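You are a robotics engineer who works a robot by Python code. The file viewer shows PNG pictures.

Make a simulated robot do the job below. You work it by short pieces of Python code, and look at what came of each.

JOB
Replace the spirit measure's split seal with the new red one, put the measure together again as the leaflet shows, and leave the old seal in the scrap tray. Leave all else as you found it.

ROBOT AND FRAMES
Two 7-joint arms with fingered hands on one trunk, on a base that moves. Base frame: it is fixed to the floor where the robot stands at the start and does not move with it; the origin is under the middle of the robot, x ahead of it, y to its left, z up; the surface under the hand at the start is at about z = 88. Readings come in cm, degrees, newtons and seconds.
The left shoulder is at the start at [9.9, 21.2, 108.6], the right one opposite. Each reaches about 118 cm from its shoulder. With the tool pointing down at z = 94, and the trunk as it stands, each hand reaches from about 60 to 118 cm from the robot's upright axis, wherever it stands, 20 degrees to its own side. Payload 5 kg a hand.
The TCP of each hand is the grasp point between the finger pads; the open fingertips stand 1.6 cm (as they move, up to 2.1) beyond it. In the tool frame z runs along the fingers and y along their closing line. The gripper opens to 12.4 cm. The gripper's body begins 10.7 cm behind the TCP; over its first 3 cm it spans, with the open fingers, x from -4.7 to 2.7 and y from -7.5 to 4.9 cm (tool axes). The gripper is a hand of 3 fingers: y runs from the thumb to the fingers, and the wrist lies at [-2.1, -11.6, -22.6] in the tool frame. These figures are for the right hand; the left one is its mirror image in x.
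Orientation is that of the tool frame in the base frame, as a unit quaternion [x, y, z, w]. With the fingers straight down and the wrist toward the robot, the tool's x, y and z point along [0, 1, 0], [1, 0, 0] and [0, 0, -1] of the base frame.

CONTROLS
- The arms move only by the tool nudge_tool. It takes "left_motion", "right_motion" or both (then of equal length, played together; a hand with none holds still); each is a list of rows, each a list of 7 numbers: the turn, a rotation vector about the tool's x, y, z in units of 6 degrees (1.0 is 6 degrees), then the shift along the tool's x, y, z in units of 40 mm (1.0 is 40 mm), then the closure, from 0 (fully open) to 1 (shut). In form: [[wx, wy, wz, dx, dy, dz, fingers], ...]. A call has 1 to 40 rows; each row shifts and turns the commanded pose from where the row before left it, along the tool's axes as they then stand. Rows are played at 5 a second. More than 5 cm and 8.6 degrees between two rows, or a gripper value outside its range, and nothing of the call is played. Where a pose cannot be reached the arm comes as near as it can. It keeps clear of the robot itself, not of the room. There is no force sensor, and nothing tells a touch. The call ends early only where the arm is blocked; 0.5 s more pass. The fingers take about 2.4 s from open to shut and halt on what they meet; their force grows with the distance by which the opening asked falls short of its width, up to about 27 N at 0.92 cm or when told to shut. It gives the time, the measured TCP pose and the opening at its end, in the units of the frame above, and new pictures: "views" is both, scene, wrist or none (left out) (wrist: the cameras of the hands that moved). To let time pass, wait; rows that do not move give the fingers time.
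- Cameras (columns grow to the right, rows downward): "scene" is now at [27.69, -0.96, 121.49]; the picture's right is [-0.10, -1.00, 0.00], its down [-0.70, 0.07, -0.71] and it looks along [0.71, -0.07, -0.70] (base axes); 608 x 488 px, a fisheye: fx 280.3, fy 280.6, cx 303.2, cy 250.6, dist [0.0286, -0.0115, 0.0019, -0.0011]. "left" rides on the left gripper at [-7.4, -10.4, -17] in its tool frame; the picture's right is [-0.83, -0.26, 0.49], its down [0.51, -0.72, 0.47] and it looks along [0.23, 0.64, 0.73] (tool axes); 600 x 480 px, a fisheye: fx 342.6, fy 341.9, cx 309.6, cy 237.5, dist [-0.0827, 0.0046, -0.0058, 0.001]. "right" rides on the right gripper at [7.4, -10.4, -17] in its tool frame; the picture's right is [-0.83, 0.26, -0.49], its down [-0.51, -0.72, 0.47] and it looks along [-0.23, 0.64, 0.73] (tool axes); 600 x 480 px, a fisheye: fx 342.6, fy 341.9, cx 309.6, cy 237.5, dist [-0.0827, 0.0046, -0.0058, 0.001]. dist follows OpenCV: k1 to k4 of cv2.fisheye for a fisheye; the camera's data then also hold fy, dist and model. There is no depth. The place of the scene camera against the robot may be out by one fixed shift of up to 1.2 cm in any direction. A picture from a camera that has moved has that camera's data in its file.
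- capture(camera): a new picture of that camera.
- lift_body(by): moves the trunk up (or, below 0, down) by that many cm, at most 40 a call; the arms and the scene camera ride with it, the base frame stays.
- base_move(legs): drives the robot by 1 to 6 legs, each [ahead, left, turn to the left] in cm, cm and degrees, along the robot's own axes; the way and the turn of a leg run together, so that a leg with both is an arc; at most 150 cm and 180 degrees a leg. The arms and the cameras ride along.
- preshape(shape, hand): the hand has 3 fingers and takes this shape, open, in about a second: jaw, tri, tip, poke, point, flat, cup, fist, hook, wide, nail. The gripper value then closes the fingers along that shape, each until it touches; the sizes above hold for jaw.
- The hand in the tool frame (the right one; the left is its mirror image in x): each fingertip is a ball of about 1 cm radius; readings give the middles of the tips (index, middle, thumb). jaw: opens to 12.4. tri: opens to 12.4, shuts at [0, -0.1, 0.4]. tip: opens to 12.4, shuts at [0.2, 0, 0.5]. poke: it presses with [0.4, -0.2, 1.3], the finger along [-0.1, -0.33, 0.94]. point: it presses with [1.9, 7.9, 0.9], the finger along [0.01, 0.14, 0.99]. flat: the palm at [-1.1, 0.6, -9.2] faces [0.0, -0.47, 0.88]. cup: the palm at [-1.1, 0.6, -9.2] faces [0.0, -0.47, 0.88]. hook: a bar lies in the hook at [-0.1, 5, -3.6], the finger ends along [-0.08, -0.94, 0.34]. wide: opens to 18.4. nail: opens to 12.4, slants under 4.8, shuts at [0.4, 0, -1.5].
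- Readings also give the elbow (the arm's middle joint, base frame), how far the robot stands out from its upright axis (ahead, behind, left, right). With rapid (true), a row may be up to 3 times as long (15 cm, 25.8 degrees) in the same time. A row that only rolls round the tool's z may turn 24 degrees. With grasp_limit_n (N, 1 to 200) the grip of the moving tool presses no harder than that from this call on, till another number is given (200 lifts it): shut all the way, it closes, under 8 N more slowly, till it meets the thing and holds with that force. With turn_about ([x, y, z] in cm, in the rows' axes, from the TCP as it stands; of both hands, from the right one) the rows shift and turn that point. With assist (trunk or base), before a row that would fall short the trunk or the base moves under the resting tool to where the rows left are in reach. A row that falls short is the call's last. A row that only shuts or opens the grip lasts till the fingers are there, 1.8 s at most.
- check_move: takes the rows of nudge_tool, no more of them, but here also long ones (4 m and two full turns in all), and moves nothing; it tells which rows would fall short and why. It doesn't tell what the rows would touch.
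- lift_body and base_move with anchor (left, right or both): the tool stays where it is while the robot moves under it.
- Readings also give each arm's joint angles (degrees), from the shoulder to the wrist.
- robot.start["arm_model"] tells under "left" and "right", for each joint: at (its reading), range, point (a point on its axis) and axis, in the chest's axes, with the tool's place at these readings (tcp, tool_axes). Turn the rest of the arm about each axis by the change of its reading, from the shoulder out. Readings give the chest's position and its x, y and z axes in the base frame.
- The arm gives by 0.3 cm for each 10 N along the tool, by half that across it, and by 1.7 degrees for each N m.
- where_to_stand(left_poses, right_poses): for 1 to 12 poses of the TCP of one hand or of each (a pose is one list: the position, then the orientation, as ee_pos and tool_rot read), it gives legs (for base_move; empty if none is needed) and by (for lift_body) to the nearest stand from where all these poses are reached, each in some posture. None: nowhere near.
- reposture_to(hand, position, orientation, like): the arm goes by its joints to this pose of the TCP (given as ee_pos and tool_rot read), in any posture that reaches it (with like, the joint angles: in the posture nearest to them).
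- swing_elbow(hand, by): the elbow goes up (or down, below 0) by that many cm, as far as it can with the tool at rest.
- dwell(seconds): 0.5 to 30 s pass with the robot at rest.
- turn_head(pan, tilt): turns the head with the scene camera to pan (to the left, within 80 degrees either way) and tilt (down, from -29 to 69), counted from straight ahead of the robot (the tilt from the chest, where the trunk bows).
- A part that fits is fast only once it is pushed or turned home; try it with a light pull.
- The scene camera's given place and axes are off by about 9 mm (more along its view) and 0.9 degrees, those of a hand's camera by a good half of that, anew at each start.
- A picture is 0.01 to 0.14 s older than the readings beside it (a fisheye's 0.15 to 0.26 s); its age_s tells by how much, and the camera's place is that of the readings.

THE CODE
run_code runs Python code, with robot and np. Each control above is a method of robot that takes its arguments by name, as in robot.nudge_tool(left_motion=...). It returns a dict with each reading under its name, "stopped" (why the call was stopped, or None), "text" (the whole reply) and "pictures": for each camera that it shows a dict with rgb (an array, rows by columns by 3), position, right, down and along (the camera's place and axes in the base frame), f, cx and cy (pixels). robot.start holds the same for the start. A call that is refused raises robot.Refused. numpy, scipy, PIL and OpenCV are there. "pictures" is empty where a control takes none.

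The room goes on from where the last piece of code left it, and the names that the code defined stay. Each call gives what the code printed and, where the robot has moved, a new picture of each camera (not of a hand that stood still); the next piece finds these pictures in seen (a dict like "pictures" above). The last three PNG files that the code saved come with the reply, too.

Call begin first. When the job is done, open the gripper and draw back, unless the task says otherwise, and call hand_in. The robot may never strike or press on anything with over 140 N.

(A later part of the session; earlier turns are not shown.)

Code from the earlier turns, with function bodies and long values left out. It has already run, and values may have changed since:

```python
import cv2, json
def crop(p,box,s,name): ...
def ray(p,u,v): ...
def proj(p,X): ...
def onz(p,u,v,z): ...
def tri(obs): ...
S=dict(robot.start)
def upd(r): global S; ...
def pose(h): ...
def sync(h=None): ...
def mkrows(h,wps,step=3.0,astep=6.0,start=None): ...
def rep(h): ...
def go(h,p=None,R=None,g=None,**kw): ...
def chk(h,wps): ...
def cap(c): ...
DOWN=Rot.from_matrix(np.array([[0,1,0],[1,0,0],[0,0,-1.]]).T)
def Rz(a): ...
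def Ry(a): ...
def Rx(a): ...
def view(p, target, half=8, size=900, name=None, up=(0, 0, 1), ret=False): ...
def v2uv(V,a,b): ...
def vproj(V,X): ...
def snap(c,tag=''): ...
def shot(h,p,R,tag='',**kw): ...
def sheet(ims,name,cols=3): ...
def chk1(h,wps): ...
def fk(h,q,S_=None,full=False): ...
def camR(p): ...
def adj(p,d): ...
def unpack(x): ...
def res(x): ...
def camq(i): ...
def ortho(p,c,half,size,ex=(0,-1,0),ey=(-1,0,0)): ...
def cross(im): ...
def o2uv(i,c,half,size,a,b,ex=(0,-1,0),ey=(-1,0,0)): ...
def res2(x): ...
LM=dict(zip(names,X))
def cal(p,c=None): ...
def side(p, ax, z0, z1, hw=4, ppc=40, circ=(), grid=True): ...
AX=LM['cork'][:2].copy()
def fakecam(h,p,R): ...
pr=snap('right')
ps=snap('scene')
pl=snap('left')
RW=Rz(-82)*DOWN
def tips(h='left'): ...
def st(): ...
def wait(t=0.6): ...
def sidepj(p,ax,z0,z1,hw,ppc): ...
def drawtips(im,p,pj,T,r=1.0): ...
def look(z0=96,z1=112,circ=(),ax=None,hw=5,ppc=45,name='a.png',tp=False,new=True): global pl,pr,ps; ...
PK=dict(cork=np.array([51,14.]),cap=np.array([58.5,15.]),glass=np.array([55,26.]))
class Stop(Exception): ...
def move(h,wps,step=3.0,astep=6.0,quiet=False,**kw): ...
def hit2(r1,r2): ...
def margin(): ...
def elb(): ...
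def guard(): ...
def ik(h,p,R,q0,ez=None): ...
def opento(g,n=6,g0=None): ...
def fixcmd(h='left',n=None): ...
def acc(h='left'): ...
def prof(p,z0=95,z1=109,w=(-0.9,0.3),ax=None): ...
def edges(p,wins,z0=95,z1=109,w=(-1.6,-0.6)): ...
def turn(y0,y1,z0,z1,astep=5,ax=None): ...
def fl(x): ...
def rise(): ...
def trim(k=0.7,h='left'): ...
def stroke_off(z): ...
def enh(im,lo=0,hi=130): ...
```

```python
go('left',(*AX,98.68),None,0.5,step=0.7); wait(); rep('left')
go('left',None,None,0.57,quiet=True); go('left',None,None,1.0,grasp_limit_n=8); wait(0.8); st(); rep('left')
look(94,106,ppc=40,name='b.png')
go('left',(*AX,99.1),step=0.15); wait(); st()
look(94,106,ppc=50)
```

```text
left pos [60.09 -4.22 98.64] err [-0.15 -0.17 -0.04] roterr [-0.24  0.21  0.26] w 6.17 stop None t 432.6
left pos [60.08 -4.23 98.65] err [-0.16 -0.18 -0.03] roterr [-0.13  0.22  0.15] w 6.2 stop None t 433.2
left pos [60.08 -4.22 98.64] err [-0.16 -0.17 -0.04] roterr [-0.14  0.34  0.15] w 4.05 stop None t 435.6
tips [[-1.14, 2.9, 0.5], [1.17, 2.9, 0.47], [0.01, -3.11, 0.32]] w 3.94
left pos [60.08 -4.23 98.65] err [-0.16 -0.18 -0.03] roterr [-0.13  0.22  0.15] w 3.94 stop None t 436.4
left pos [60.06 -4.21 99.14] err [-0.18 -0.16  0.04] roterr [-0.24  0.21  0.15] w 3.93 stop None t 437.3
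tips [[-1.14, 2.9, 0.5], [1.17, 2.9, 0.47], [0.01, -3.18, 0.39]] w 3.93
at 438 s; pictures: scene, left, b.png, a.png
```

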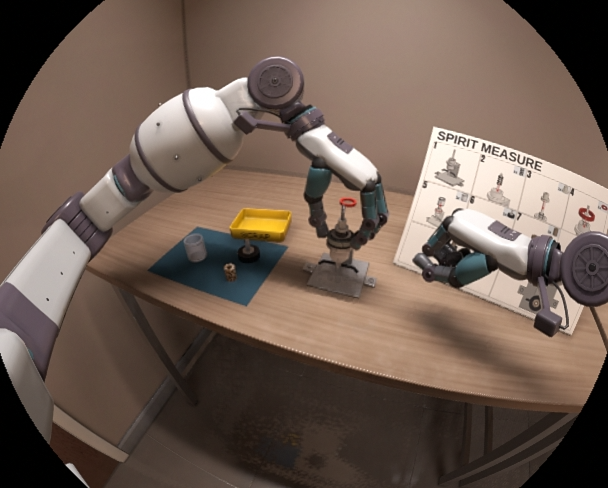

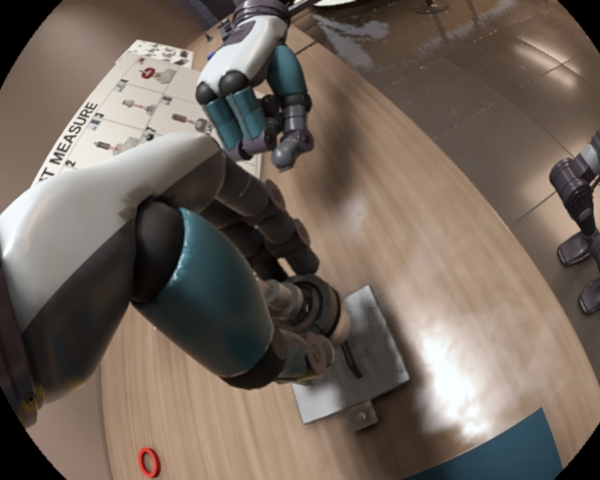

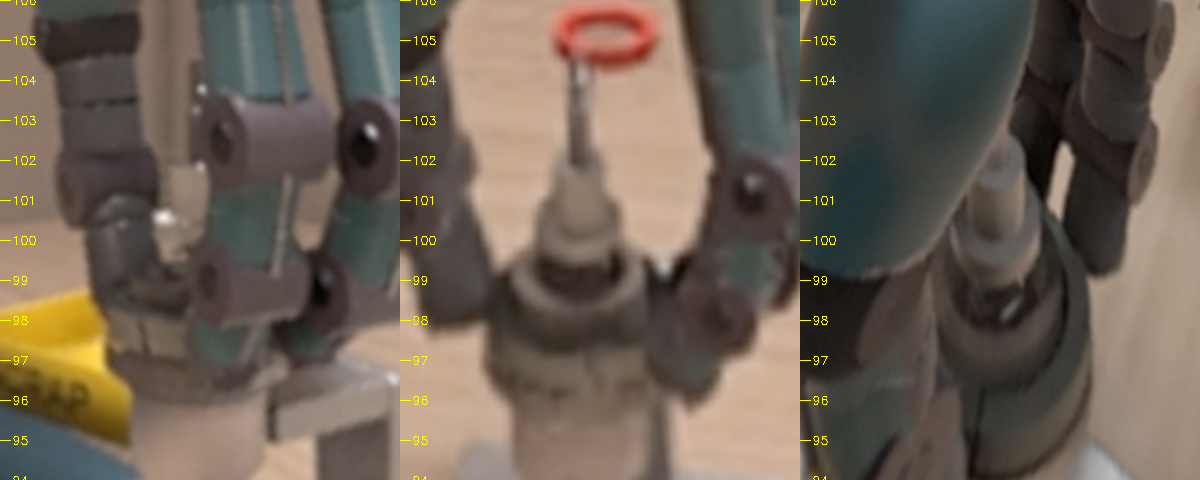

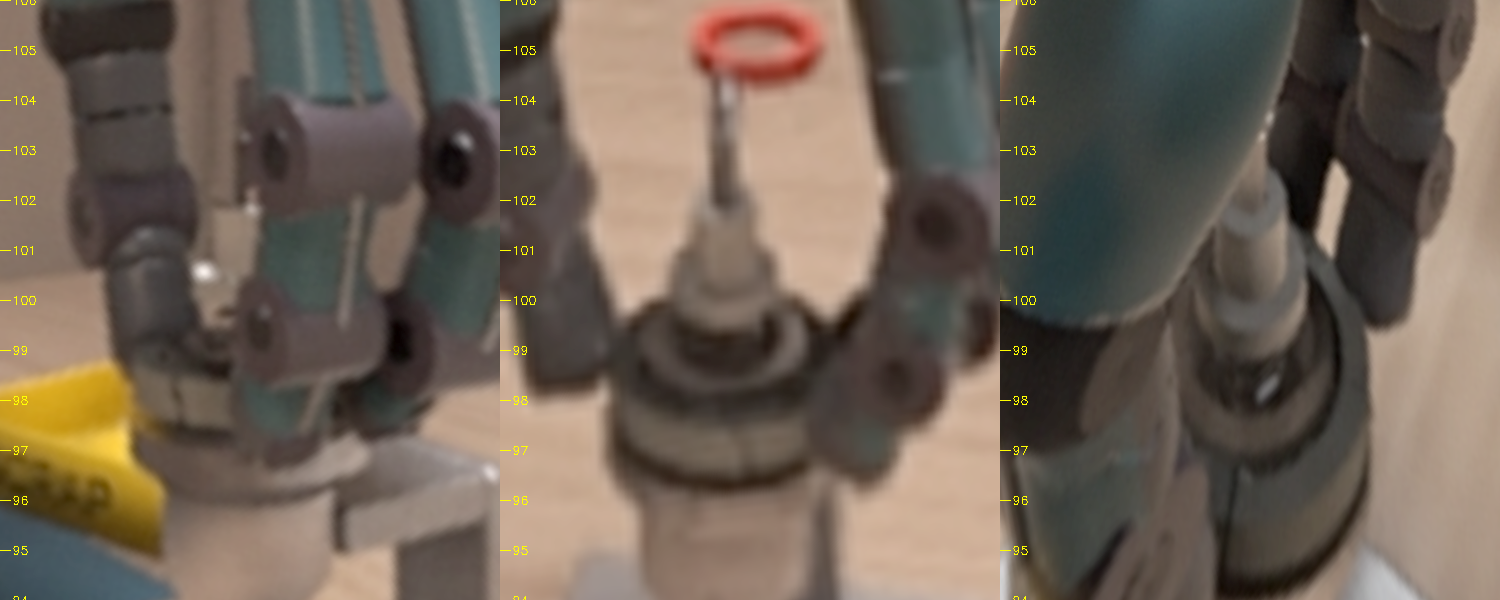

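```python
go('left',(*AX,100.5),step=0.25); go('left',(*AX,107.5),step=0.6); wait(); st()
look(94,110,ppc=50,hw=4.5)
SEALREF=dict(p=pose('left'),l=pl,r=pr,s=ps)
# tray rim corners
print('tray',[onz(camq(3),u,v,91).round(1) for u,v in [(209,153),(261,154),(277,214),(221,219)]])
```

```text
left pos [ 60.14  -4.21 100.35] err [-0.1  -0.16 -0.15] roterr [-0.24  0.21  0.15] w 3.9 stop None t 439.4
left pos [ 60.1   -4.12 107.53] err [-0.14 -0.07  0.03] roterr [-0.24  0.1   0.15] w 3.9 stop None t 442.2
tips [[-1.14, 2.9, 0.5], [1.17, 2.9, 0.47], [0.01, -3.18, 0.39]] w 3.91
tray [array([61.7, 23.5, 91. ]), array([71.6, 27.4, 91. ]), array([75.1, 14.4, 91. ]), array([65.6, 10.5, 91. ])]
at 443 s; pictures: scene, left, a.png
```

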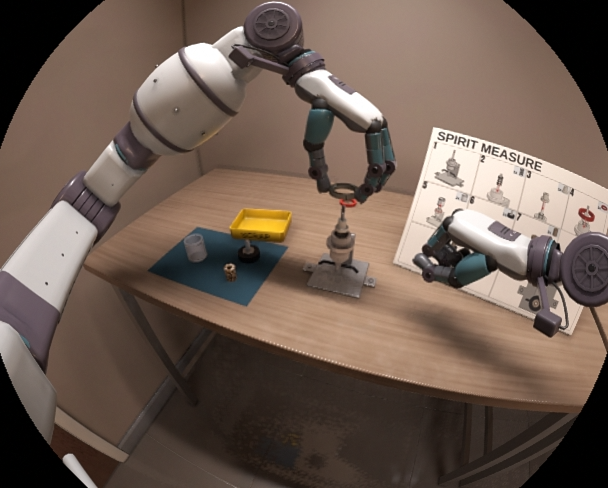

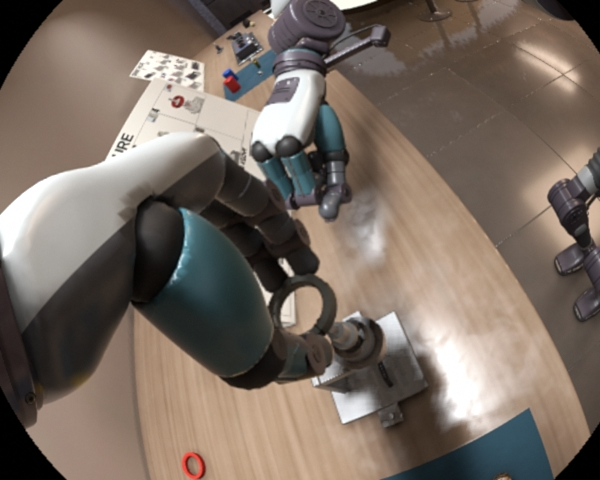

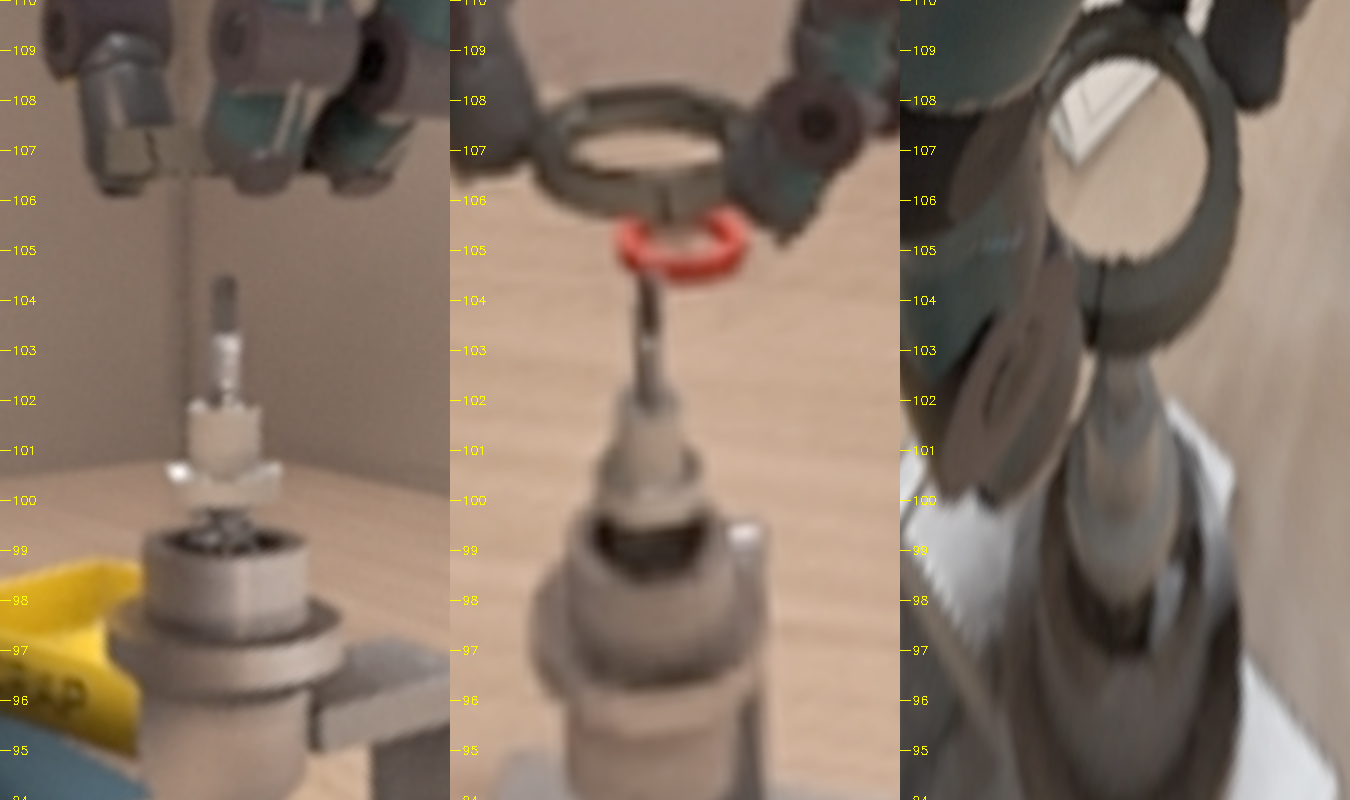

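```python
RT=Rz(-73)*DOWN
move('left',[((*AX,109),None),((68.5,19,109),RT),((68.5,19,98),RT)],step=2.5); elb(); wait()
pr=snap('right');ps=snap('scene');pl=snap('left')
ims=[]
for z in (90.3,91):
    ims+=[cross(ortho(q,(68.5,19,z),10,400)) for q in (camq(3),camq(2),camq(7),cal(pl))]
sheet(ims,'a.png',4)
```

```text
left pos [68.51 18.99 97.73] err [ 0.01 -0.01 -0.27] roterr [ 0.02 -0.11 -0.09] w 3.95 stop None t 446.4
elbow [27.43, 40.99, 103.14] margin 15.0 [104.2, 65.8, -47.0, 90.4, 109.5, -88.8, -47.7]
at 447 s; pictures: scene, left, a.png
```

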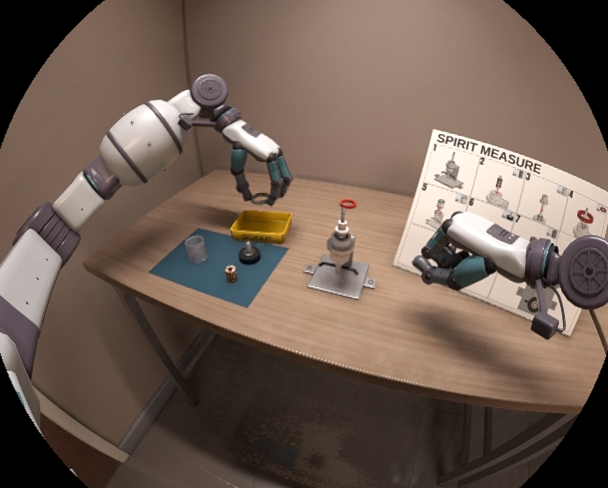

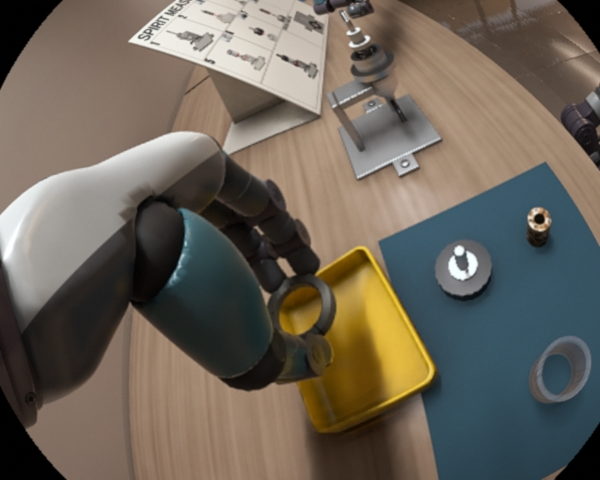

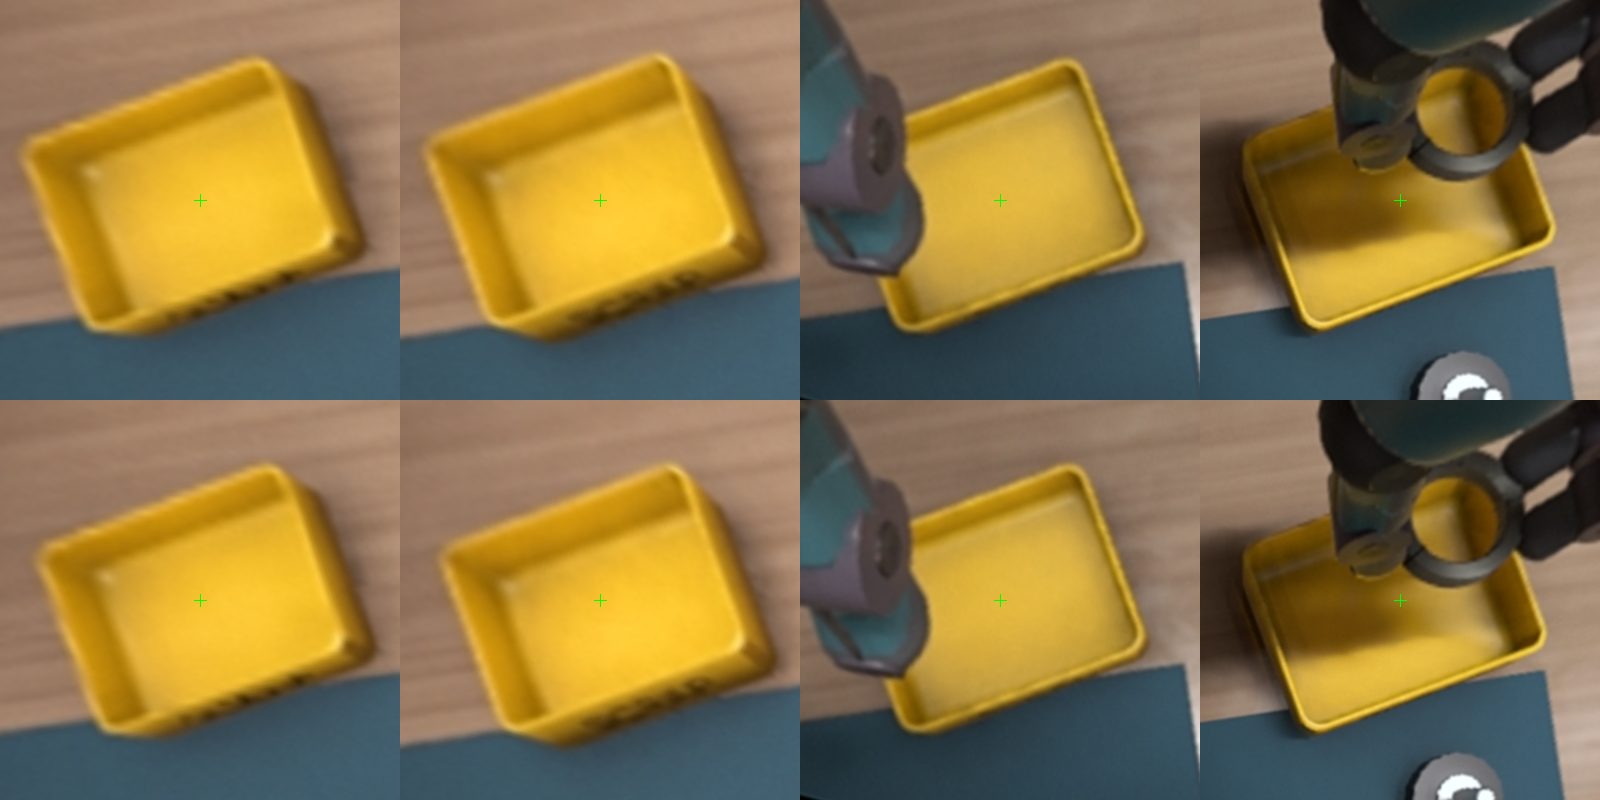

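```python
TR=np.array([68.55,19.4]);RT=Rz(-70)*DOWN
go('left',(*TR,93),RT,step=1.2); wait(); trim(0.5)
go('left',(*TR,90.15),step=0.5); wait(); rep('left'); st(); elb()
opento(0.58,6); wait(); st()
go('left',(*TR,99),step=1.0); wait()
pl=snap('left');ps=snap('scene')
sheet([cross(ortho(cal(q),(68.5,19,89),10,500)) for q in (pl,ps)],'a.png',2)
```

```text
left pos [68.45 19.27 92.86] err [-0.1  -0.13 -0.14] roterr [ 0.21  0.15 -0.08] w 3.95 stop None t 448.4
left pos [68.37 19.23 90.06] err [-0.18 -0.17 -0.09] roterr [ 0.21  0.15 -0.08] w 3.95 stop None t 451.0
left pos [68.36 19.24 90.1 ] err [-0.19 -0.16 -0.05] roterr [ 0.23  0.04 -0.08] w 3.95 stop None t 451.6
tips [[-1.14, 2.9, 0.5], [1.3, 2.96, 0.44], [0.03, -3.17, 0.32]] w 3.95
elbow [25.43, 41.65, 100.76] margin 14.0 [97.3, 67.8, -46.7, 92.5, 107.6, -82.0, -48.4]
tips [[-1.27, 3.58, 0.48], [1.22, 3.61, 0.49], [-0.01, -3.72, 0.38]] w 5.08
left pos [68.5  19.42 99.04] err [-0.05  0.02  0.04] roterr [ 0.23  0.04 -0.08] w 5.06 stop None t 456.5
at 457 s; pictures: scene, left, a.png
```

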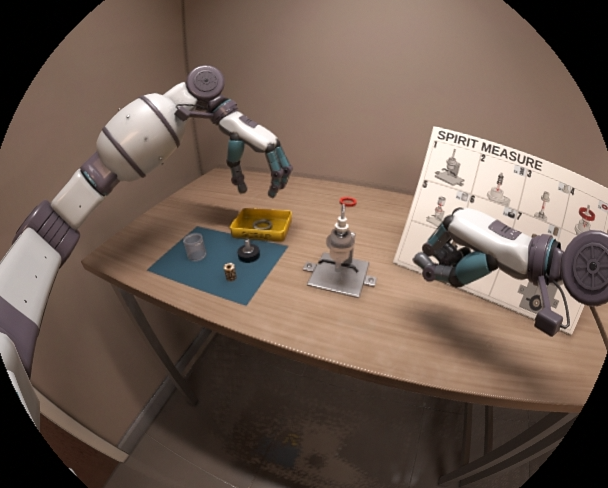

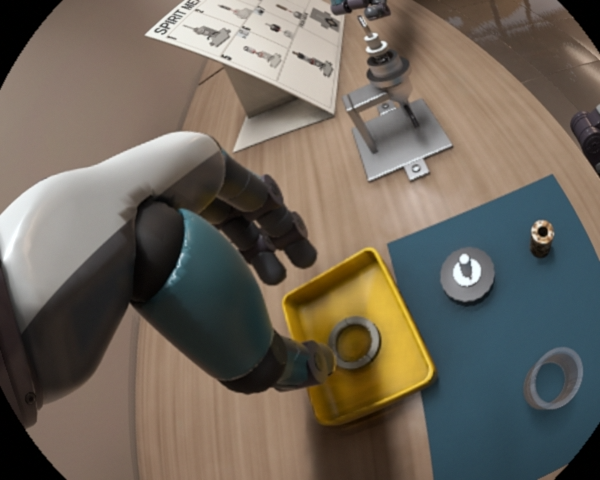

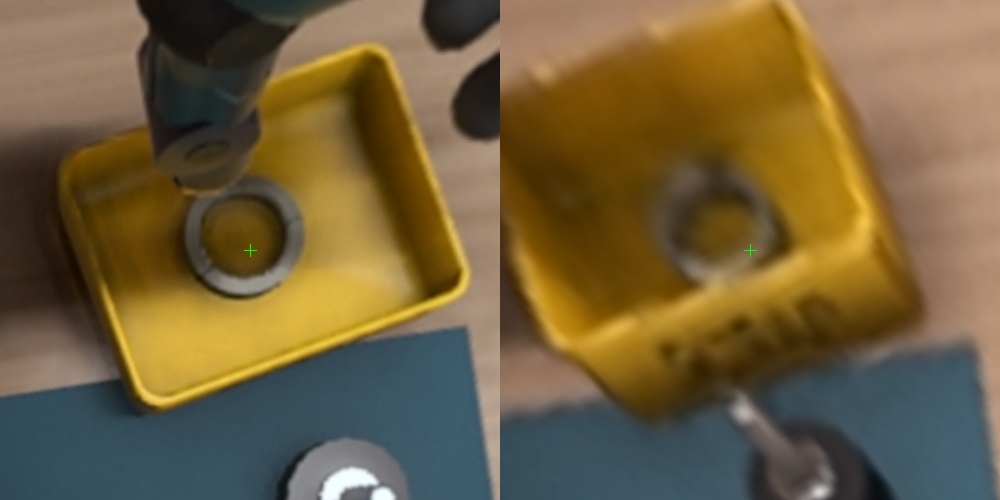

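```python
RG0=LM['ring'][:2].copy()
w=[((*TR,106),RT),((*RG0,104),RW),((*RG0,95),RW)]
print(chk1('left',w+[((*RG0,89.5),RW)]))
go('left',(*TR,106),RT,0.45,step=2.5); go('left',(*RG0,104),RW,step=2.5); elb(); go('left',(*RG0,97),RW,step=2); wait(); trim(0.5); wait(); elb(); rep('left')
pl=snap('left')
def ringov(q,c,z,rs,half=4,size=600):
    im=ortho(q,(*c,z),half,size)
    for r_ in rs:
        for t in np.linspace(0,2*np.pi,49): cv2.circle(im,(int(size/2+r_*np.cos(t)*size/2/half),int(size/2+r_*np.sin(t)*size/2/half)),1,(0,255,0),-1)
    return im
sheet([ringov(cal(pl),RG0,88.95,[2.35,1.7])],'a.png',1)
```

```text
every row is in reach
left pos [ 68.32  19.35 105.86] err [-0.23 -0.05 -0.14] roterr [ 0.11  0.02 -0.08] w 6.52 stop None t 458.1
left pos [ 92.     6.18 104.03] err [-0.03 -0.1   0.03] roterr [0.2  0.36 0.15] w 6.53 stop None t 461.3
elbow [50.47, 15.63, 113.03] margin 43.7 [129.1, 24.8, -53.6, 30.7, 94.8, -101.2, -70.0]
left pos [92.25  6.3  96.93] err [ 0.22  0.02 -0.07] roterr [-0.02  0.23  0.26] w 6.53 stop None t 463.1
elbow [50.16, 18.02, 107.95] margin 41.3 [123.2, 27.9, -54.4, 37.2, 96.6, -97.0, -70.0]
left pos [91.9  6.3 96.9] err [-0.13  0.02 -0.1 ] roterr [-0.24  0.21 -0.2 ] w 6.53 stop None t 465.0
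at 465 s; pictures: scene, left, a.png
```

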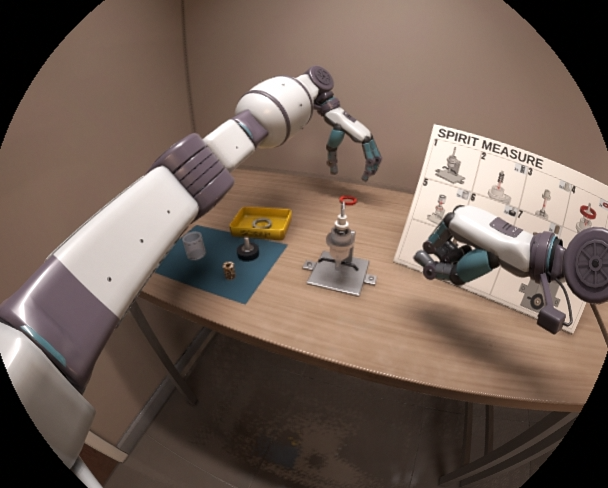

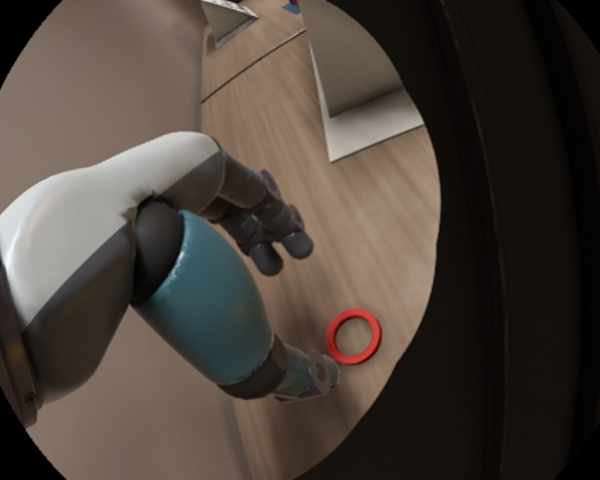

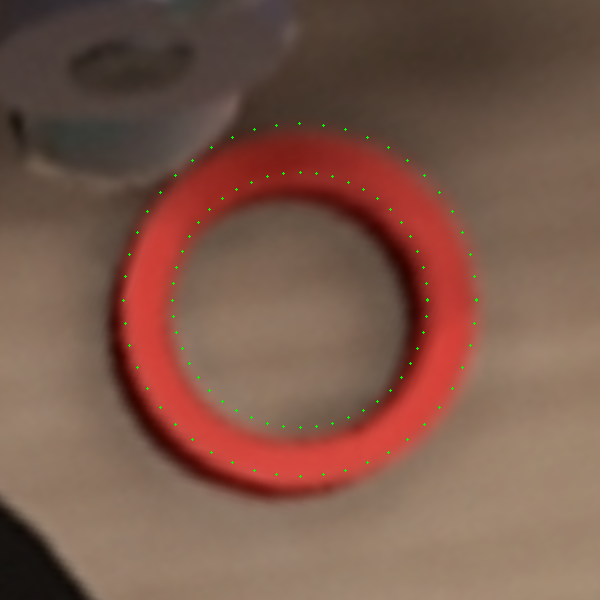

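```python
RG0=np.array([91.95,6.27]);RP=Rz(-40)*DOWN
print(chk1('left',[((*RG0,97),RP),((*RG0,89.5),RP)]))
go('left',(*RG0,97),RP); elb()
if S['left_elbow'][2]<112:
    upd(robot.swing_elbow(hand='left',by=114-S['left_elbow'][2])); elb()
go('left',(*RG0,93),step=1.0); elb()
assert S['left_elbow'][2]>105
go('left',(*RG0,90.6),None,0.5,step=0.8); wait(); trim(0.5); wait(); elb(); rep('left')
pl=snap('left')
sheet([ringov(cal(pl),RG0,88.95,[2.35,1.7],5)],'a.png',1)
```

```text
every row is in reach
left pos [91.68  6.27 96.95] err [-0.27  0.   -0.05] roterr [-0.26  0.01 -0.05] w 6.53 stop None t 466.8
elbow [44.28, 26.92, 104.25] margin 31.5 [116.7, 40.3, -56.8, 66.4, 83.5, -76.1, -18.3]
elbow [42.59, 28.99, 113.81] margin 29.2 [133.7, 44.0, -89.5, 66.2, 104.5, -62.2, -19.5]
left pos [91.82  6.24 93.06] err [-0.13 -0.03  0.06] roterr [-0.1  -0.05 -0.2 ] w 6.53 stop None t 469.7
elbow [42.6, 29.28, 112.21] margin 28.9 [132.4, 44.6, -92.0, 67.3, 105.2, -58.6, -20.0]
left pos [91.72  6.21 90.69] err [-0.23 -0.06  0.09] roterr [-0.05  0.1  -0.2 ] w 6.17 stop None t 470.6
elbow [42.75, 29.52, 111.08] margin 28.7 [130.4, 44.7, -91.7, 67.7, 104.3, -57.1, -20.1]
left pos [91.85  6.18 90.44] err [-0.1  -0.09 -0.16] roterr [-0.05  0.1  -0.2 ] w 6.21 stop None t 472.3
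at 472 s; pictures: scene, left, a.png
```

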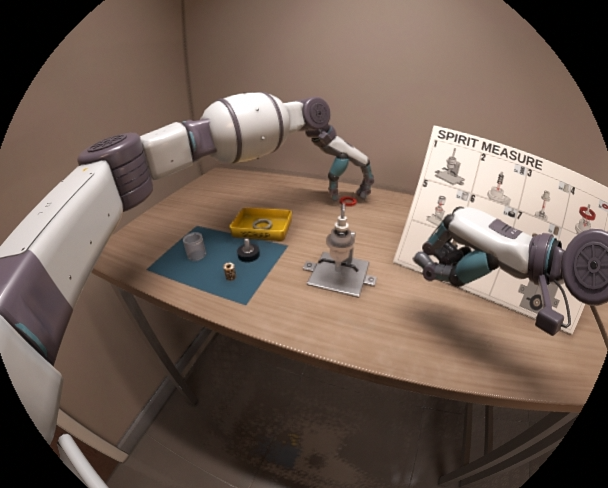

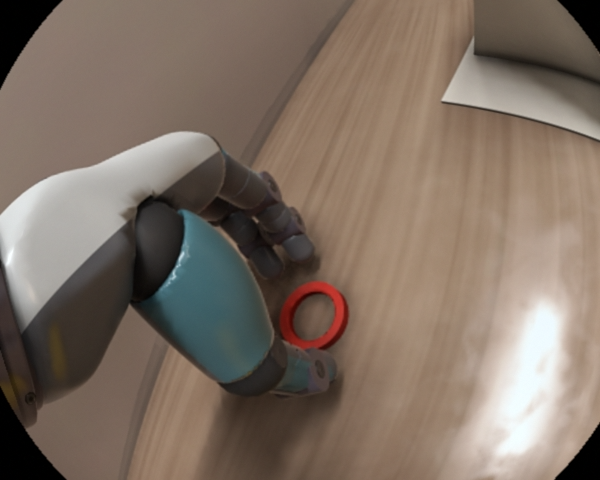

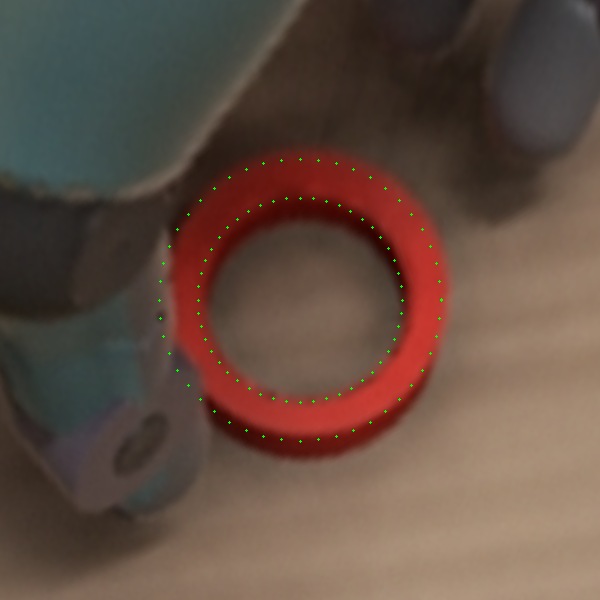

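```python
RG0=np.array([92.08,6.25])
go('left',(*RG0,90.2),None,0.57,step=0.3); wait()
for z in [89.8,89.6,89.45]:
    go('left',(*RG0,z),step=0.2); 
wait(); rep('left'); st()
go('left',None,None,1.0,grasp_limit_n=6); wait(0.8); st(); rep('left')
a_=snap('left')
go('left',(*RG0,92),step=0.4); wait(); st()
b_=snap('left')
sheet([cv2.resize(p['rgb'][230:390,230:390],None,fx=4,fy=4,interpolation=cv2.INTER_CUBIC) for p in (a_,b_,SEALREF['l'])],'a.png',3)
```

```text
left pos [92.06  6.18 90.  ] err [-0.02 -0.07 -0.2 ] roterr [-0.1  -0.05 -0.2 ] w 5.19 stop None t 473.2
left pos [92.05  6.05 89.72] err [-0.03 -0.2  -0.08] roterr [-0.05  0.1  -0.2 ] w 5.32 stop None t 474.6
left pos [92.04  6.05 89.71] err [-0.04 -0.2   0.11] roterr [-0.1  -0.05 -0.2 ] w 5.32 stop None t 474.9
left pos [92.03  6.05 89.7 ] err [-0.05 -0.2   0.25] roterr [-0.15  0.06 -0.1 ] w 5.31 stop None t 475.3
left pos [92.03  6.05 89.69] err [-0.05 -0.2   0.24] roterr [-0.05  0.1  -0.1 ] w 5.34 stop None t 475.9
tips [[-1.2, 3.58, 0.55], [1.13, 3.7, 0.44], [0.03, -3.72, 0.42]] w 5.34
left pos [92.01  6.04 89.72] err [-0.07 -0.21  0.27] roterr [-0.1   0.21 -0.1 ] w 4.42 stop None t 476.6
tips [[-1.26, 2.58, 0.5], [1.24, 2.67, 0.54], [0.05, -3.26, 0.43]] w 3.58
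left pos [91.87  6.26 89.55] err [-0.21  0.01  0.1 ] roterr [ 0.01  0.26 -0.1 ] w 3.58 stop None t 477.4
left pos [92.15  6.09 91.91] err [ 0.07 -0.16 -0.09] roterr [-0.26  0.01 -0.2 ] w 3.57 stop None t 479.2
tips [[-1.18, 2.48, 0.53], [1.14, 2.55, 0.52], [0.05, -3.26, 0.43]] w 3.57
at 480 s; pictures: scene, left, a.png
```

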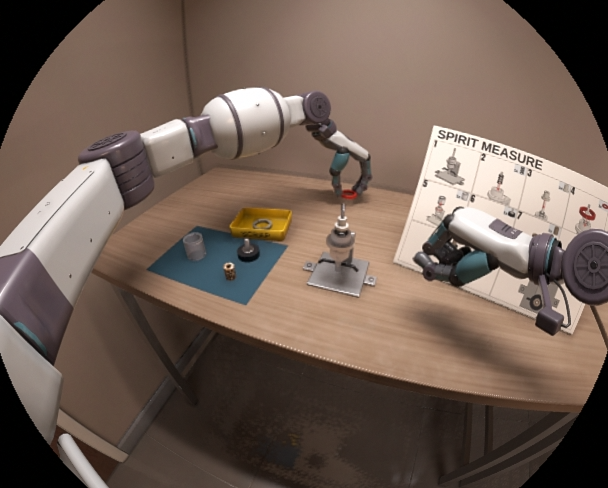

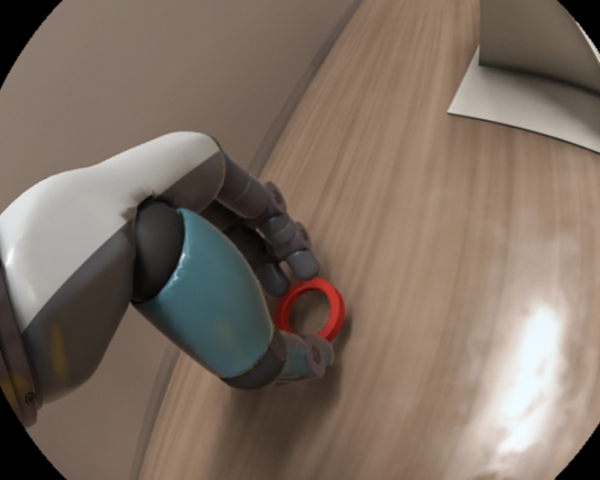

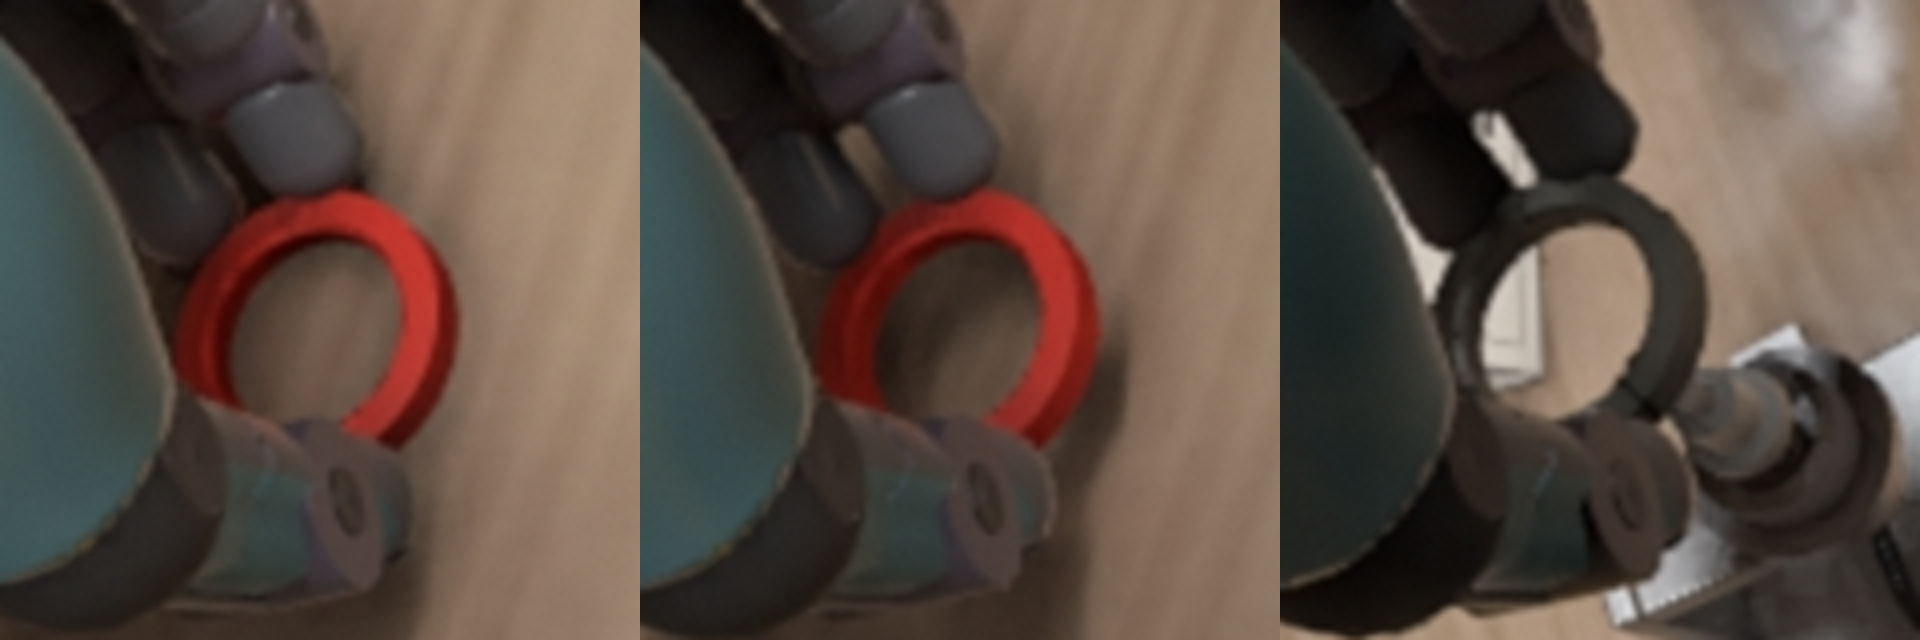

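```python
RP=Rz(-45)*DOWN
go('left',(*RG0,98),step=1.0); go('left',(*RG0,109),step=1.5); elb(); st()
go('left',(*AX,109),RP,step=1.5); elb(); st()
go('left',(*AX,107),step=0.8); wait(); trim(0.5); wait(); rep('left')
look(96,110,ppc=55,hw=4.5,circ=[(106.3,2.35),(105.45,2.35),(99.1,1.62)])
```

```text
left pos [92.23  6.2  97.8 ] err [ 0.15 -0.05 -0.2 ] roterr [-0.15  0.06 -0.2 ] w 3.57 stop None t 481.5
left pos [ 92.11   6.15 108.9 ] err [ 0.03 -0.1  -0.1 ] roterr [-0.26  0.01 -0.2 ] w 3.59 stop None t 483.4
elbow [43.24, 26.52, 118.95] margin 31.8 [140.2, 40.1, -86.7, 59.1, 105.8, -71.4, -20.3]
tips [[-1.18, 2.48, 0.53], [1.22, 2.51, 0.4], [0.05, -3.26, 0.43]] w 3.59
left pos [ 60.35  -4.07 108.92] err [ 0.11 -0.02 -0.08] roterr [ 0.17  0.19 -0.08] w 0.0 stop None t 488.5
elbow [28.65, 39.6, 118.42] margin 16.5 [146.6, 63.8, -85.4, 118.6, 101.4, -69.8, 13.6]
tips [[-1.22, 0.36, 0.44], [1.29, 0.36, 0.48], [-0.11, -0.78, 0.32]] w 0.0
left pos [ 60.23  -3.97 106.88] err [-0.01  0.08 -0.12] roterr [-0.09  0.21 -0.23] w 0.0 stop None t 489.6
left pos [ 60.15  -4.02 106.78] err [-0.09  0.03 -0.22] roterr [ 0.06  0.15 -0.23] w 0.0 stop None t 491.2
at 491 s; pictures: scene, left, a.png
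```

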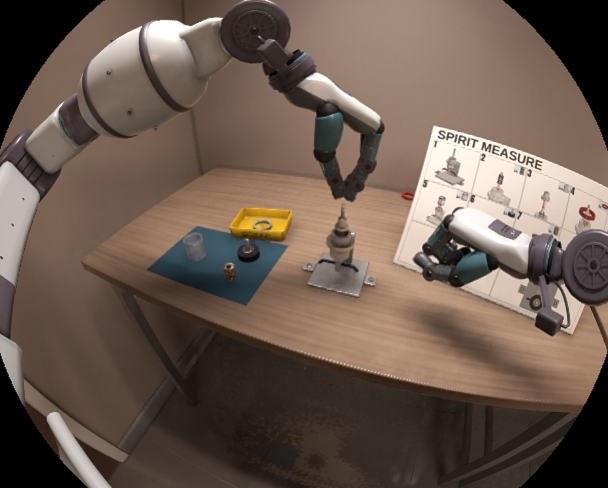

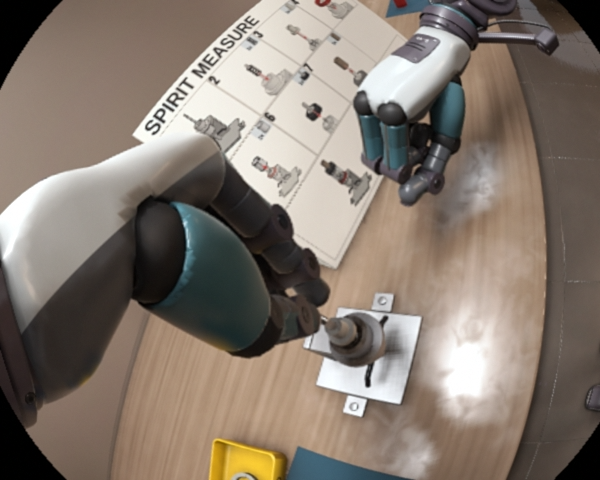

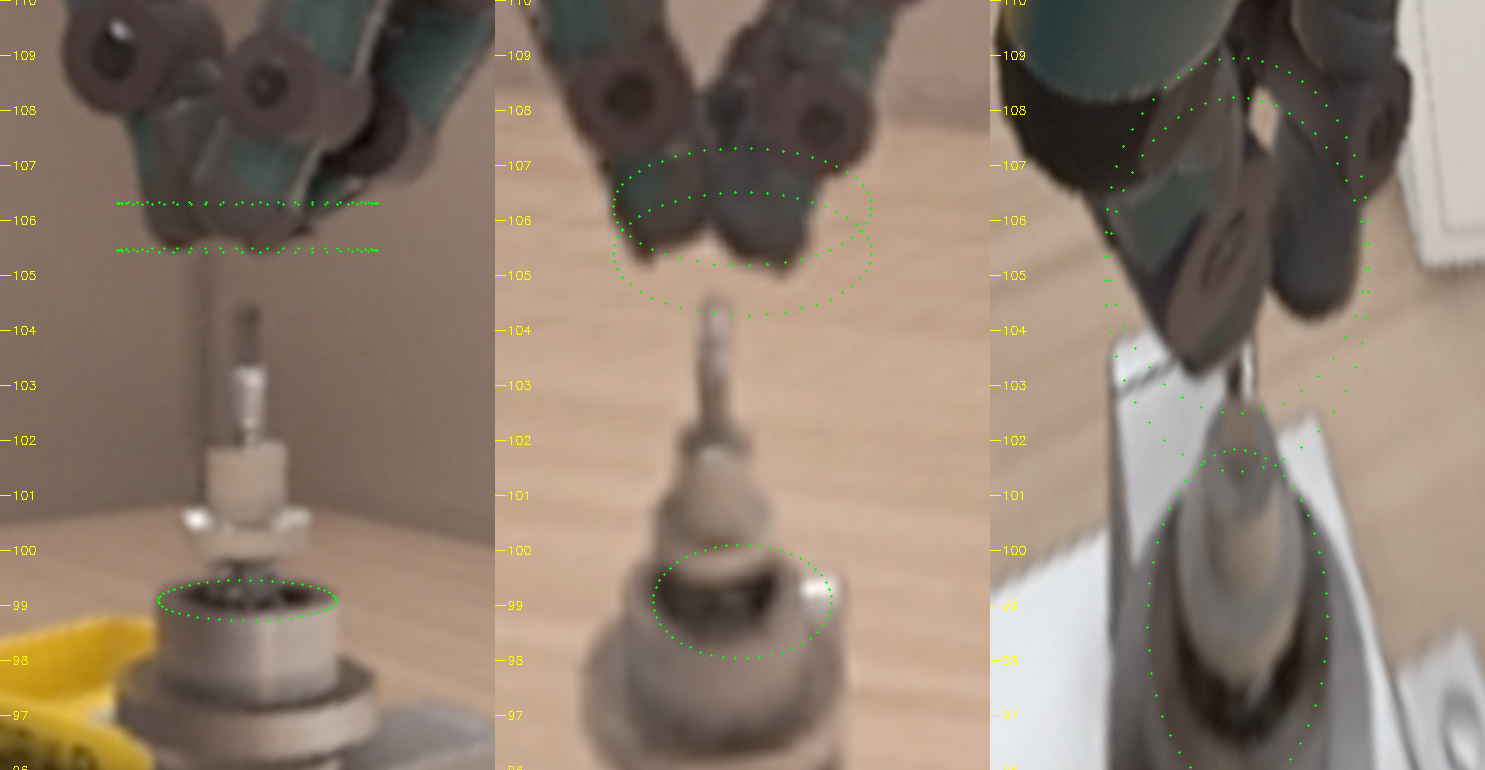

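```python
print(onz(cal(ps),410,196,88.5))
go('left',(*AX,114),None,0.3,step=2)
w=[((78,8,114),Rz(-45)*DOWN),((88,6,112),Rz(-55)*DOWN)]
print(chk1('left',w))
move('left',w,step=2.5); elb(); wait()
pl=snap('left');ps=snap('scene')
sheet([cross(ortho(cal(q),(90,-12,88.5),20,700)) for q in (pl,ps)],'a.png',2)
```

```text
[106.71  -8.81  88.5 ]
left pos [ 60.23  -4.2  113.87] err [-0.01 -0.15 -0.13] roterr [-0.11 -0.04 -0.08] w 8.75 stop None t 492.5
every row is in reach
left pos [ 87.82   5.8  112.19] err [-0.18 -0.2   0.19] roterr [-0.33 -0.1   0.17] w 8.75 stop None t 495.8
elbow [42.94, 27.36, 118.65] margin 30.9 [140.1, 41.3, -81.0, 60.1, 110.7, -79.8, -32.7]
at 496 s; pictures: scene, left, a.png
```

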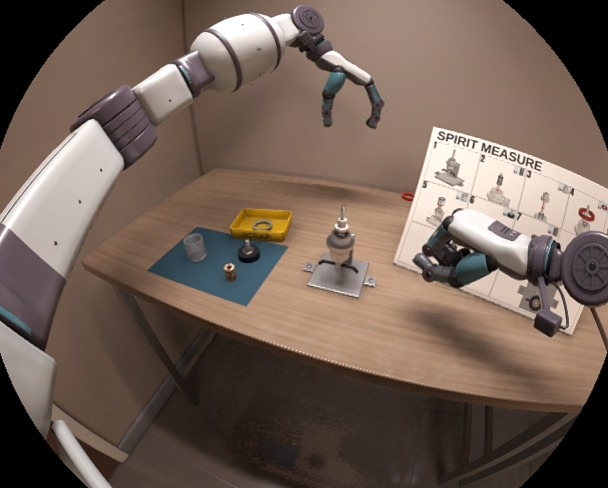

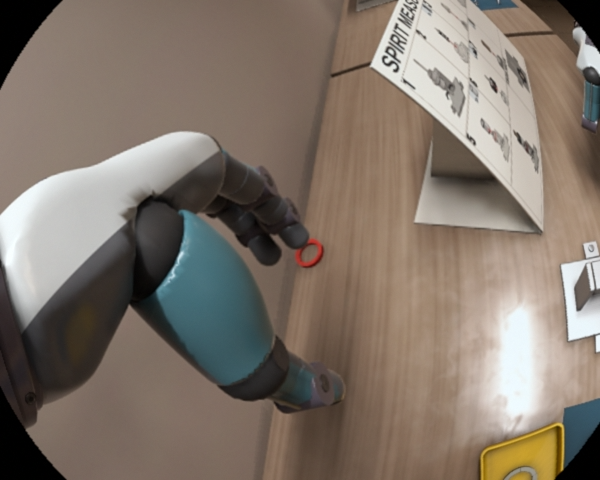

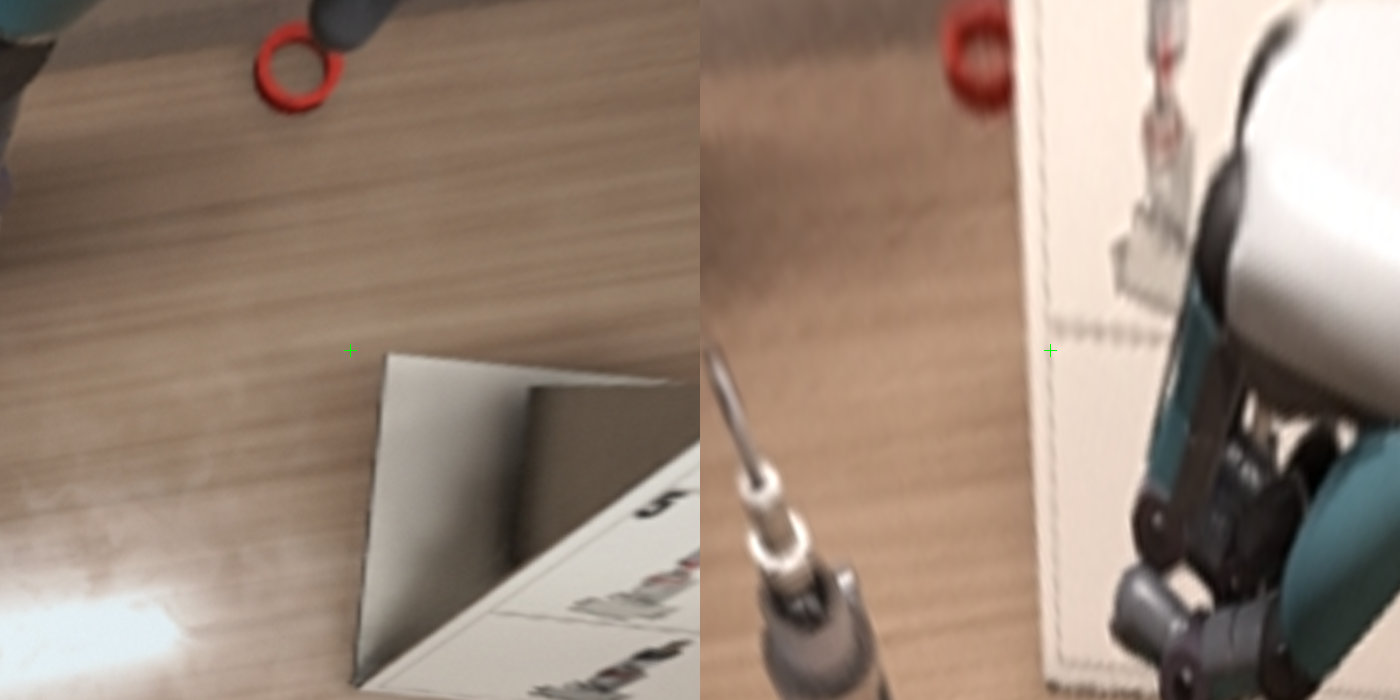

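```python
A1=pl
w=[((90,4,102),Rz(-20)*DOWN)]
print(chk1('left',w)); move('left',w,step=2); elb(); wait()
A2=snap('left')
sheet([view(cal(q),(106.2,-9,88.5),10,750) for q in (A1,A2)],'a.png',2)
sheet([view(camq(i),(108,10,88.5),35,750) for i in (3,5)],'b.png',2)
```

```text
every row is in reach
left pos [ 89.89   3.81 102.12] err [-0.11 -0.19  0.12] roterr [-0.13  0.19  0.05] w 8.75 stop None t 498.2
elbow [41.12, 29.93, 116.98] margin 28.1 [137.7, 45.6, -90.0, 76.9, 88.3, -63.9, 13.4]
at 499 s; pictures: scene, left, a.png, b.png
```

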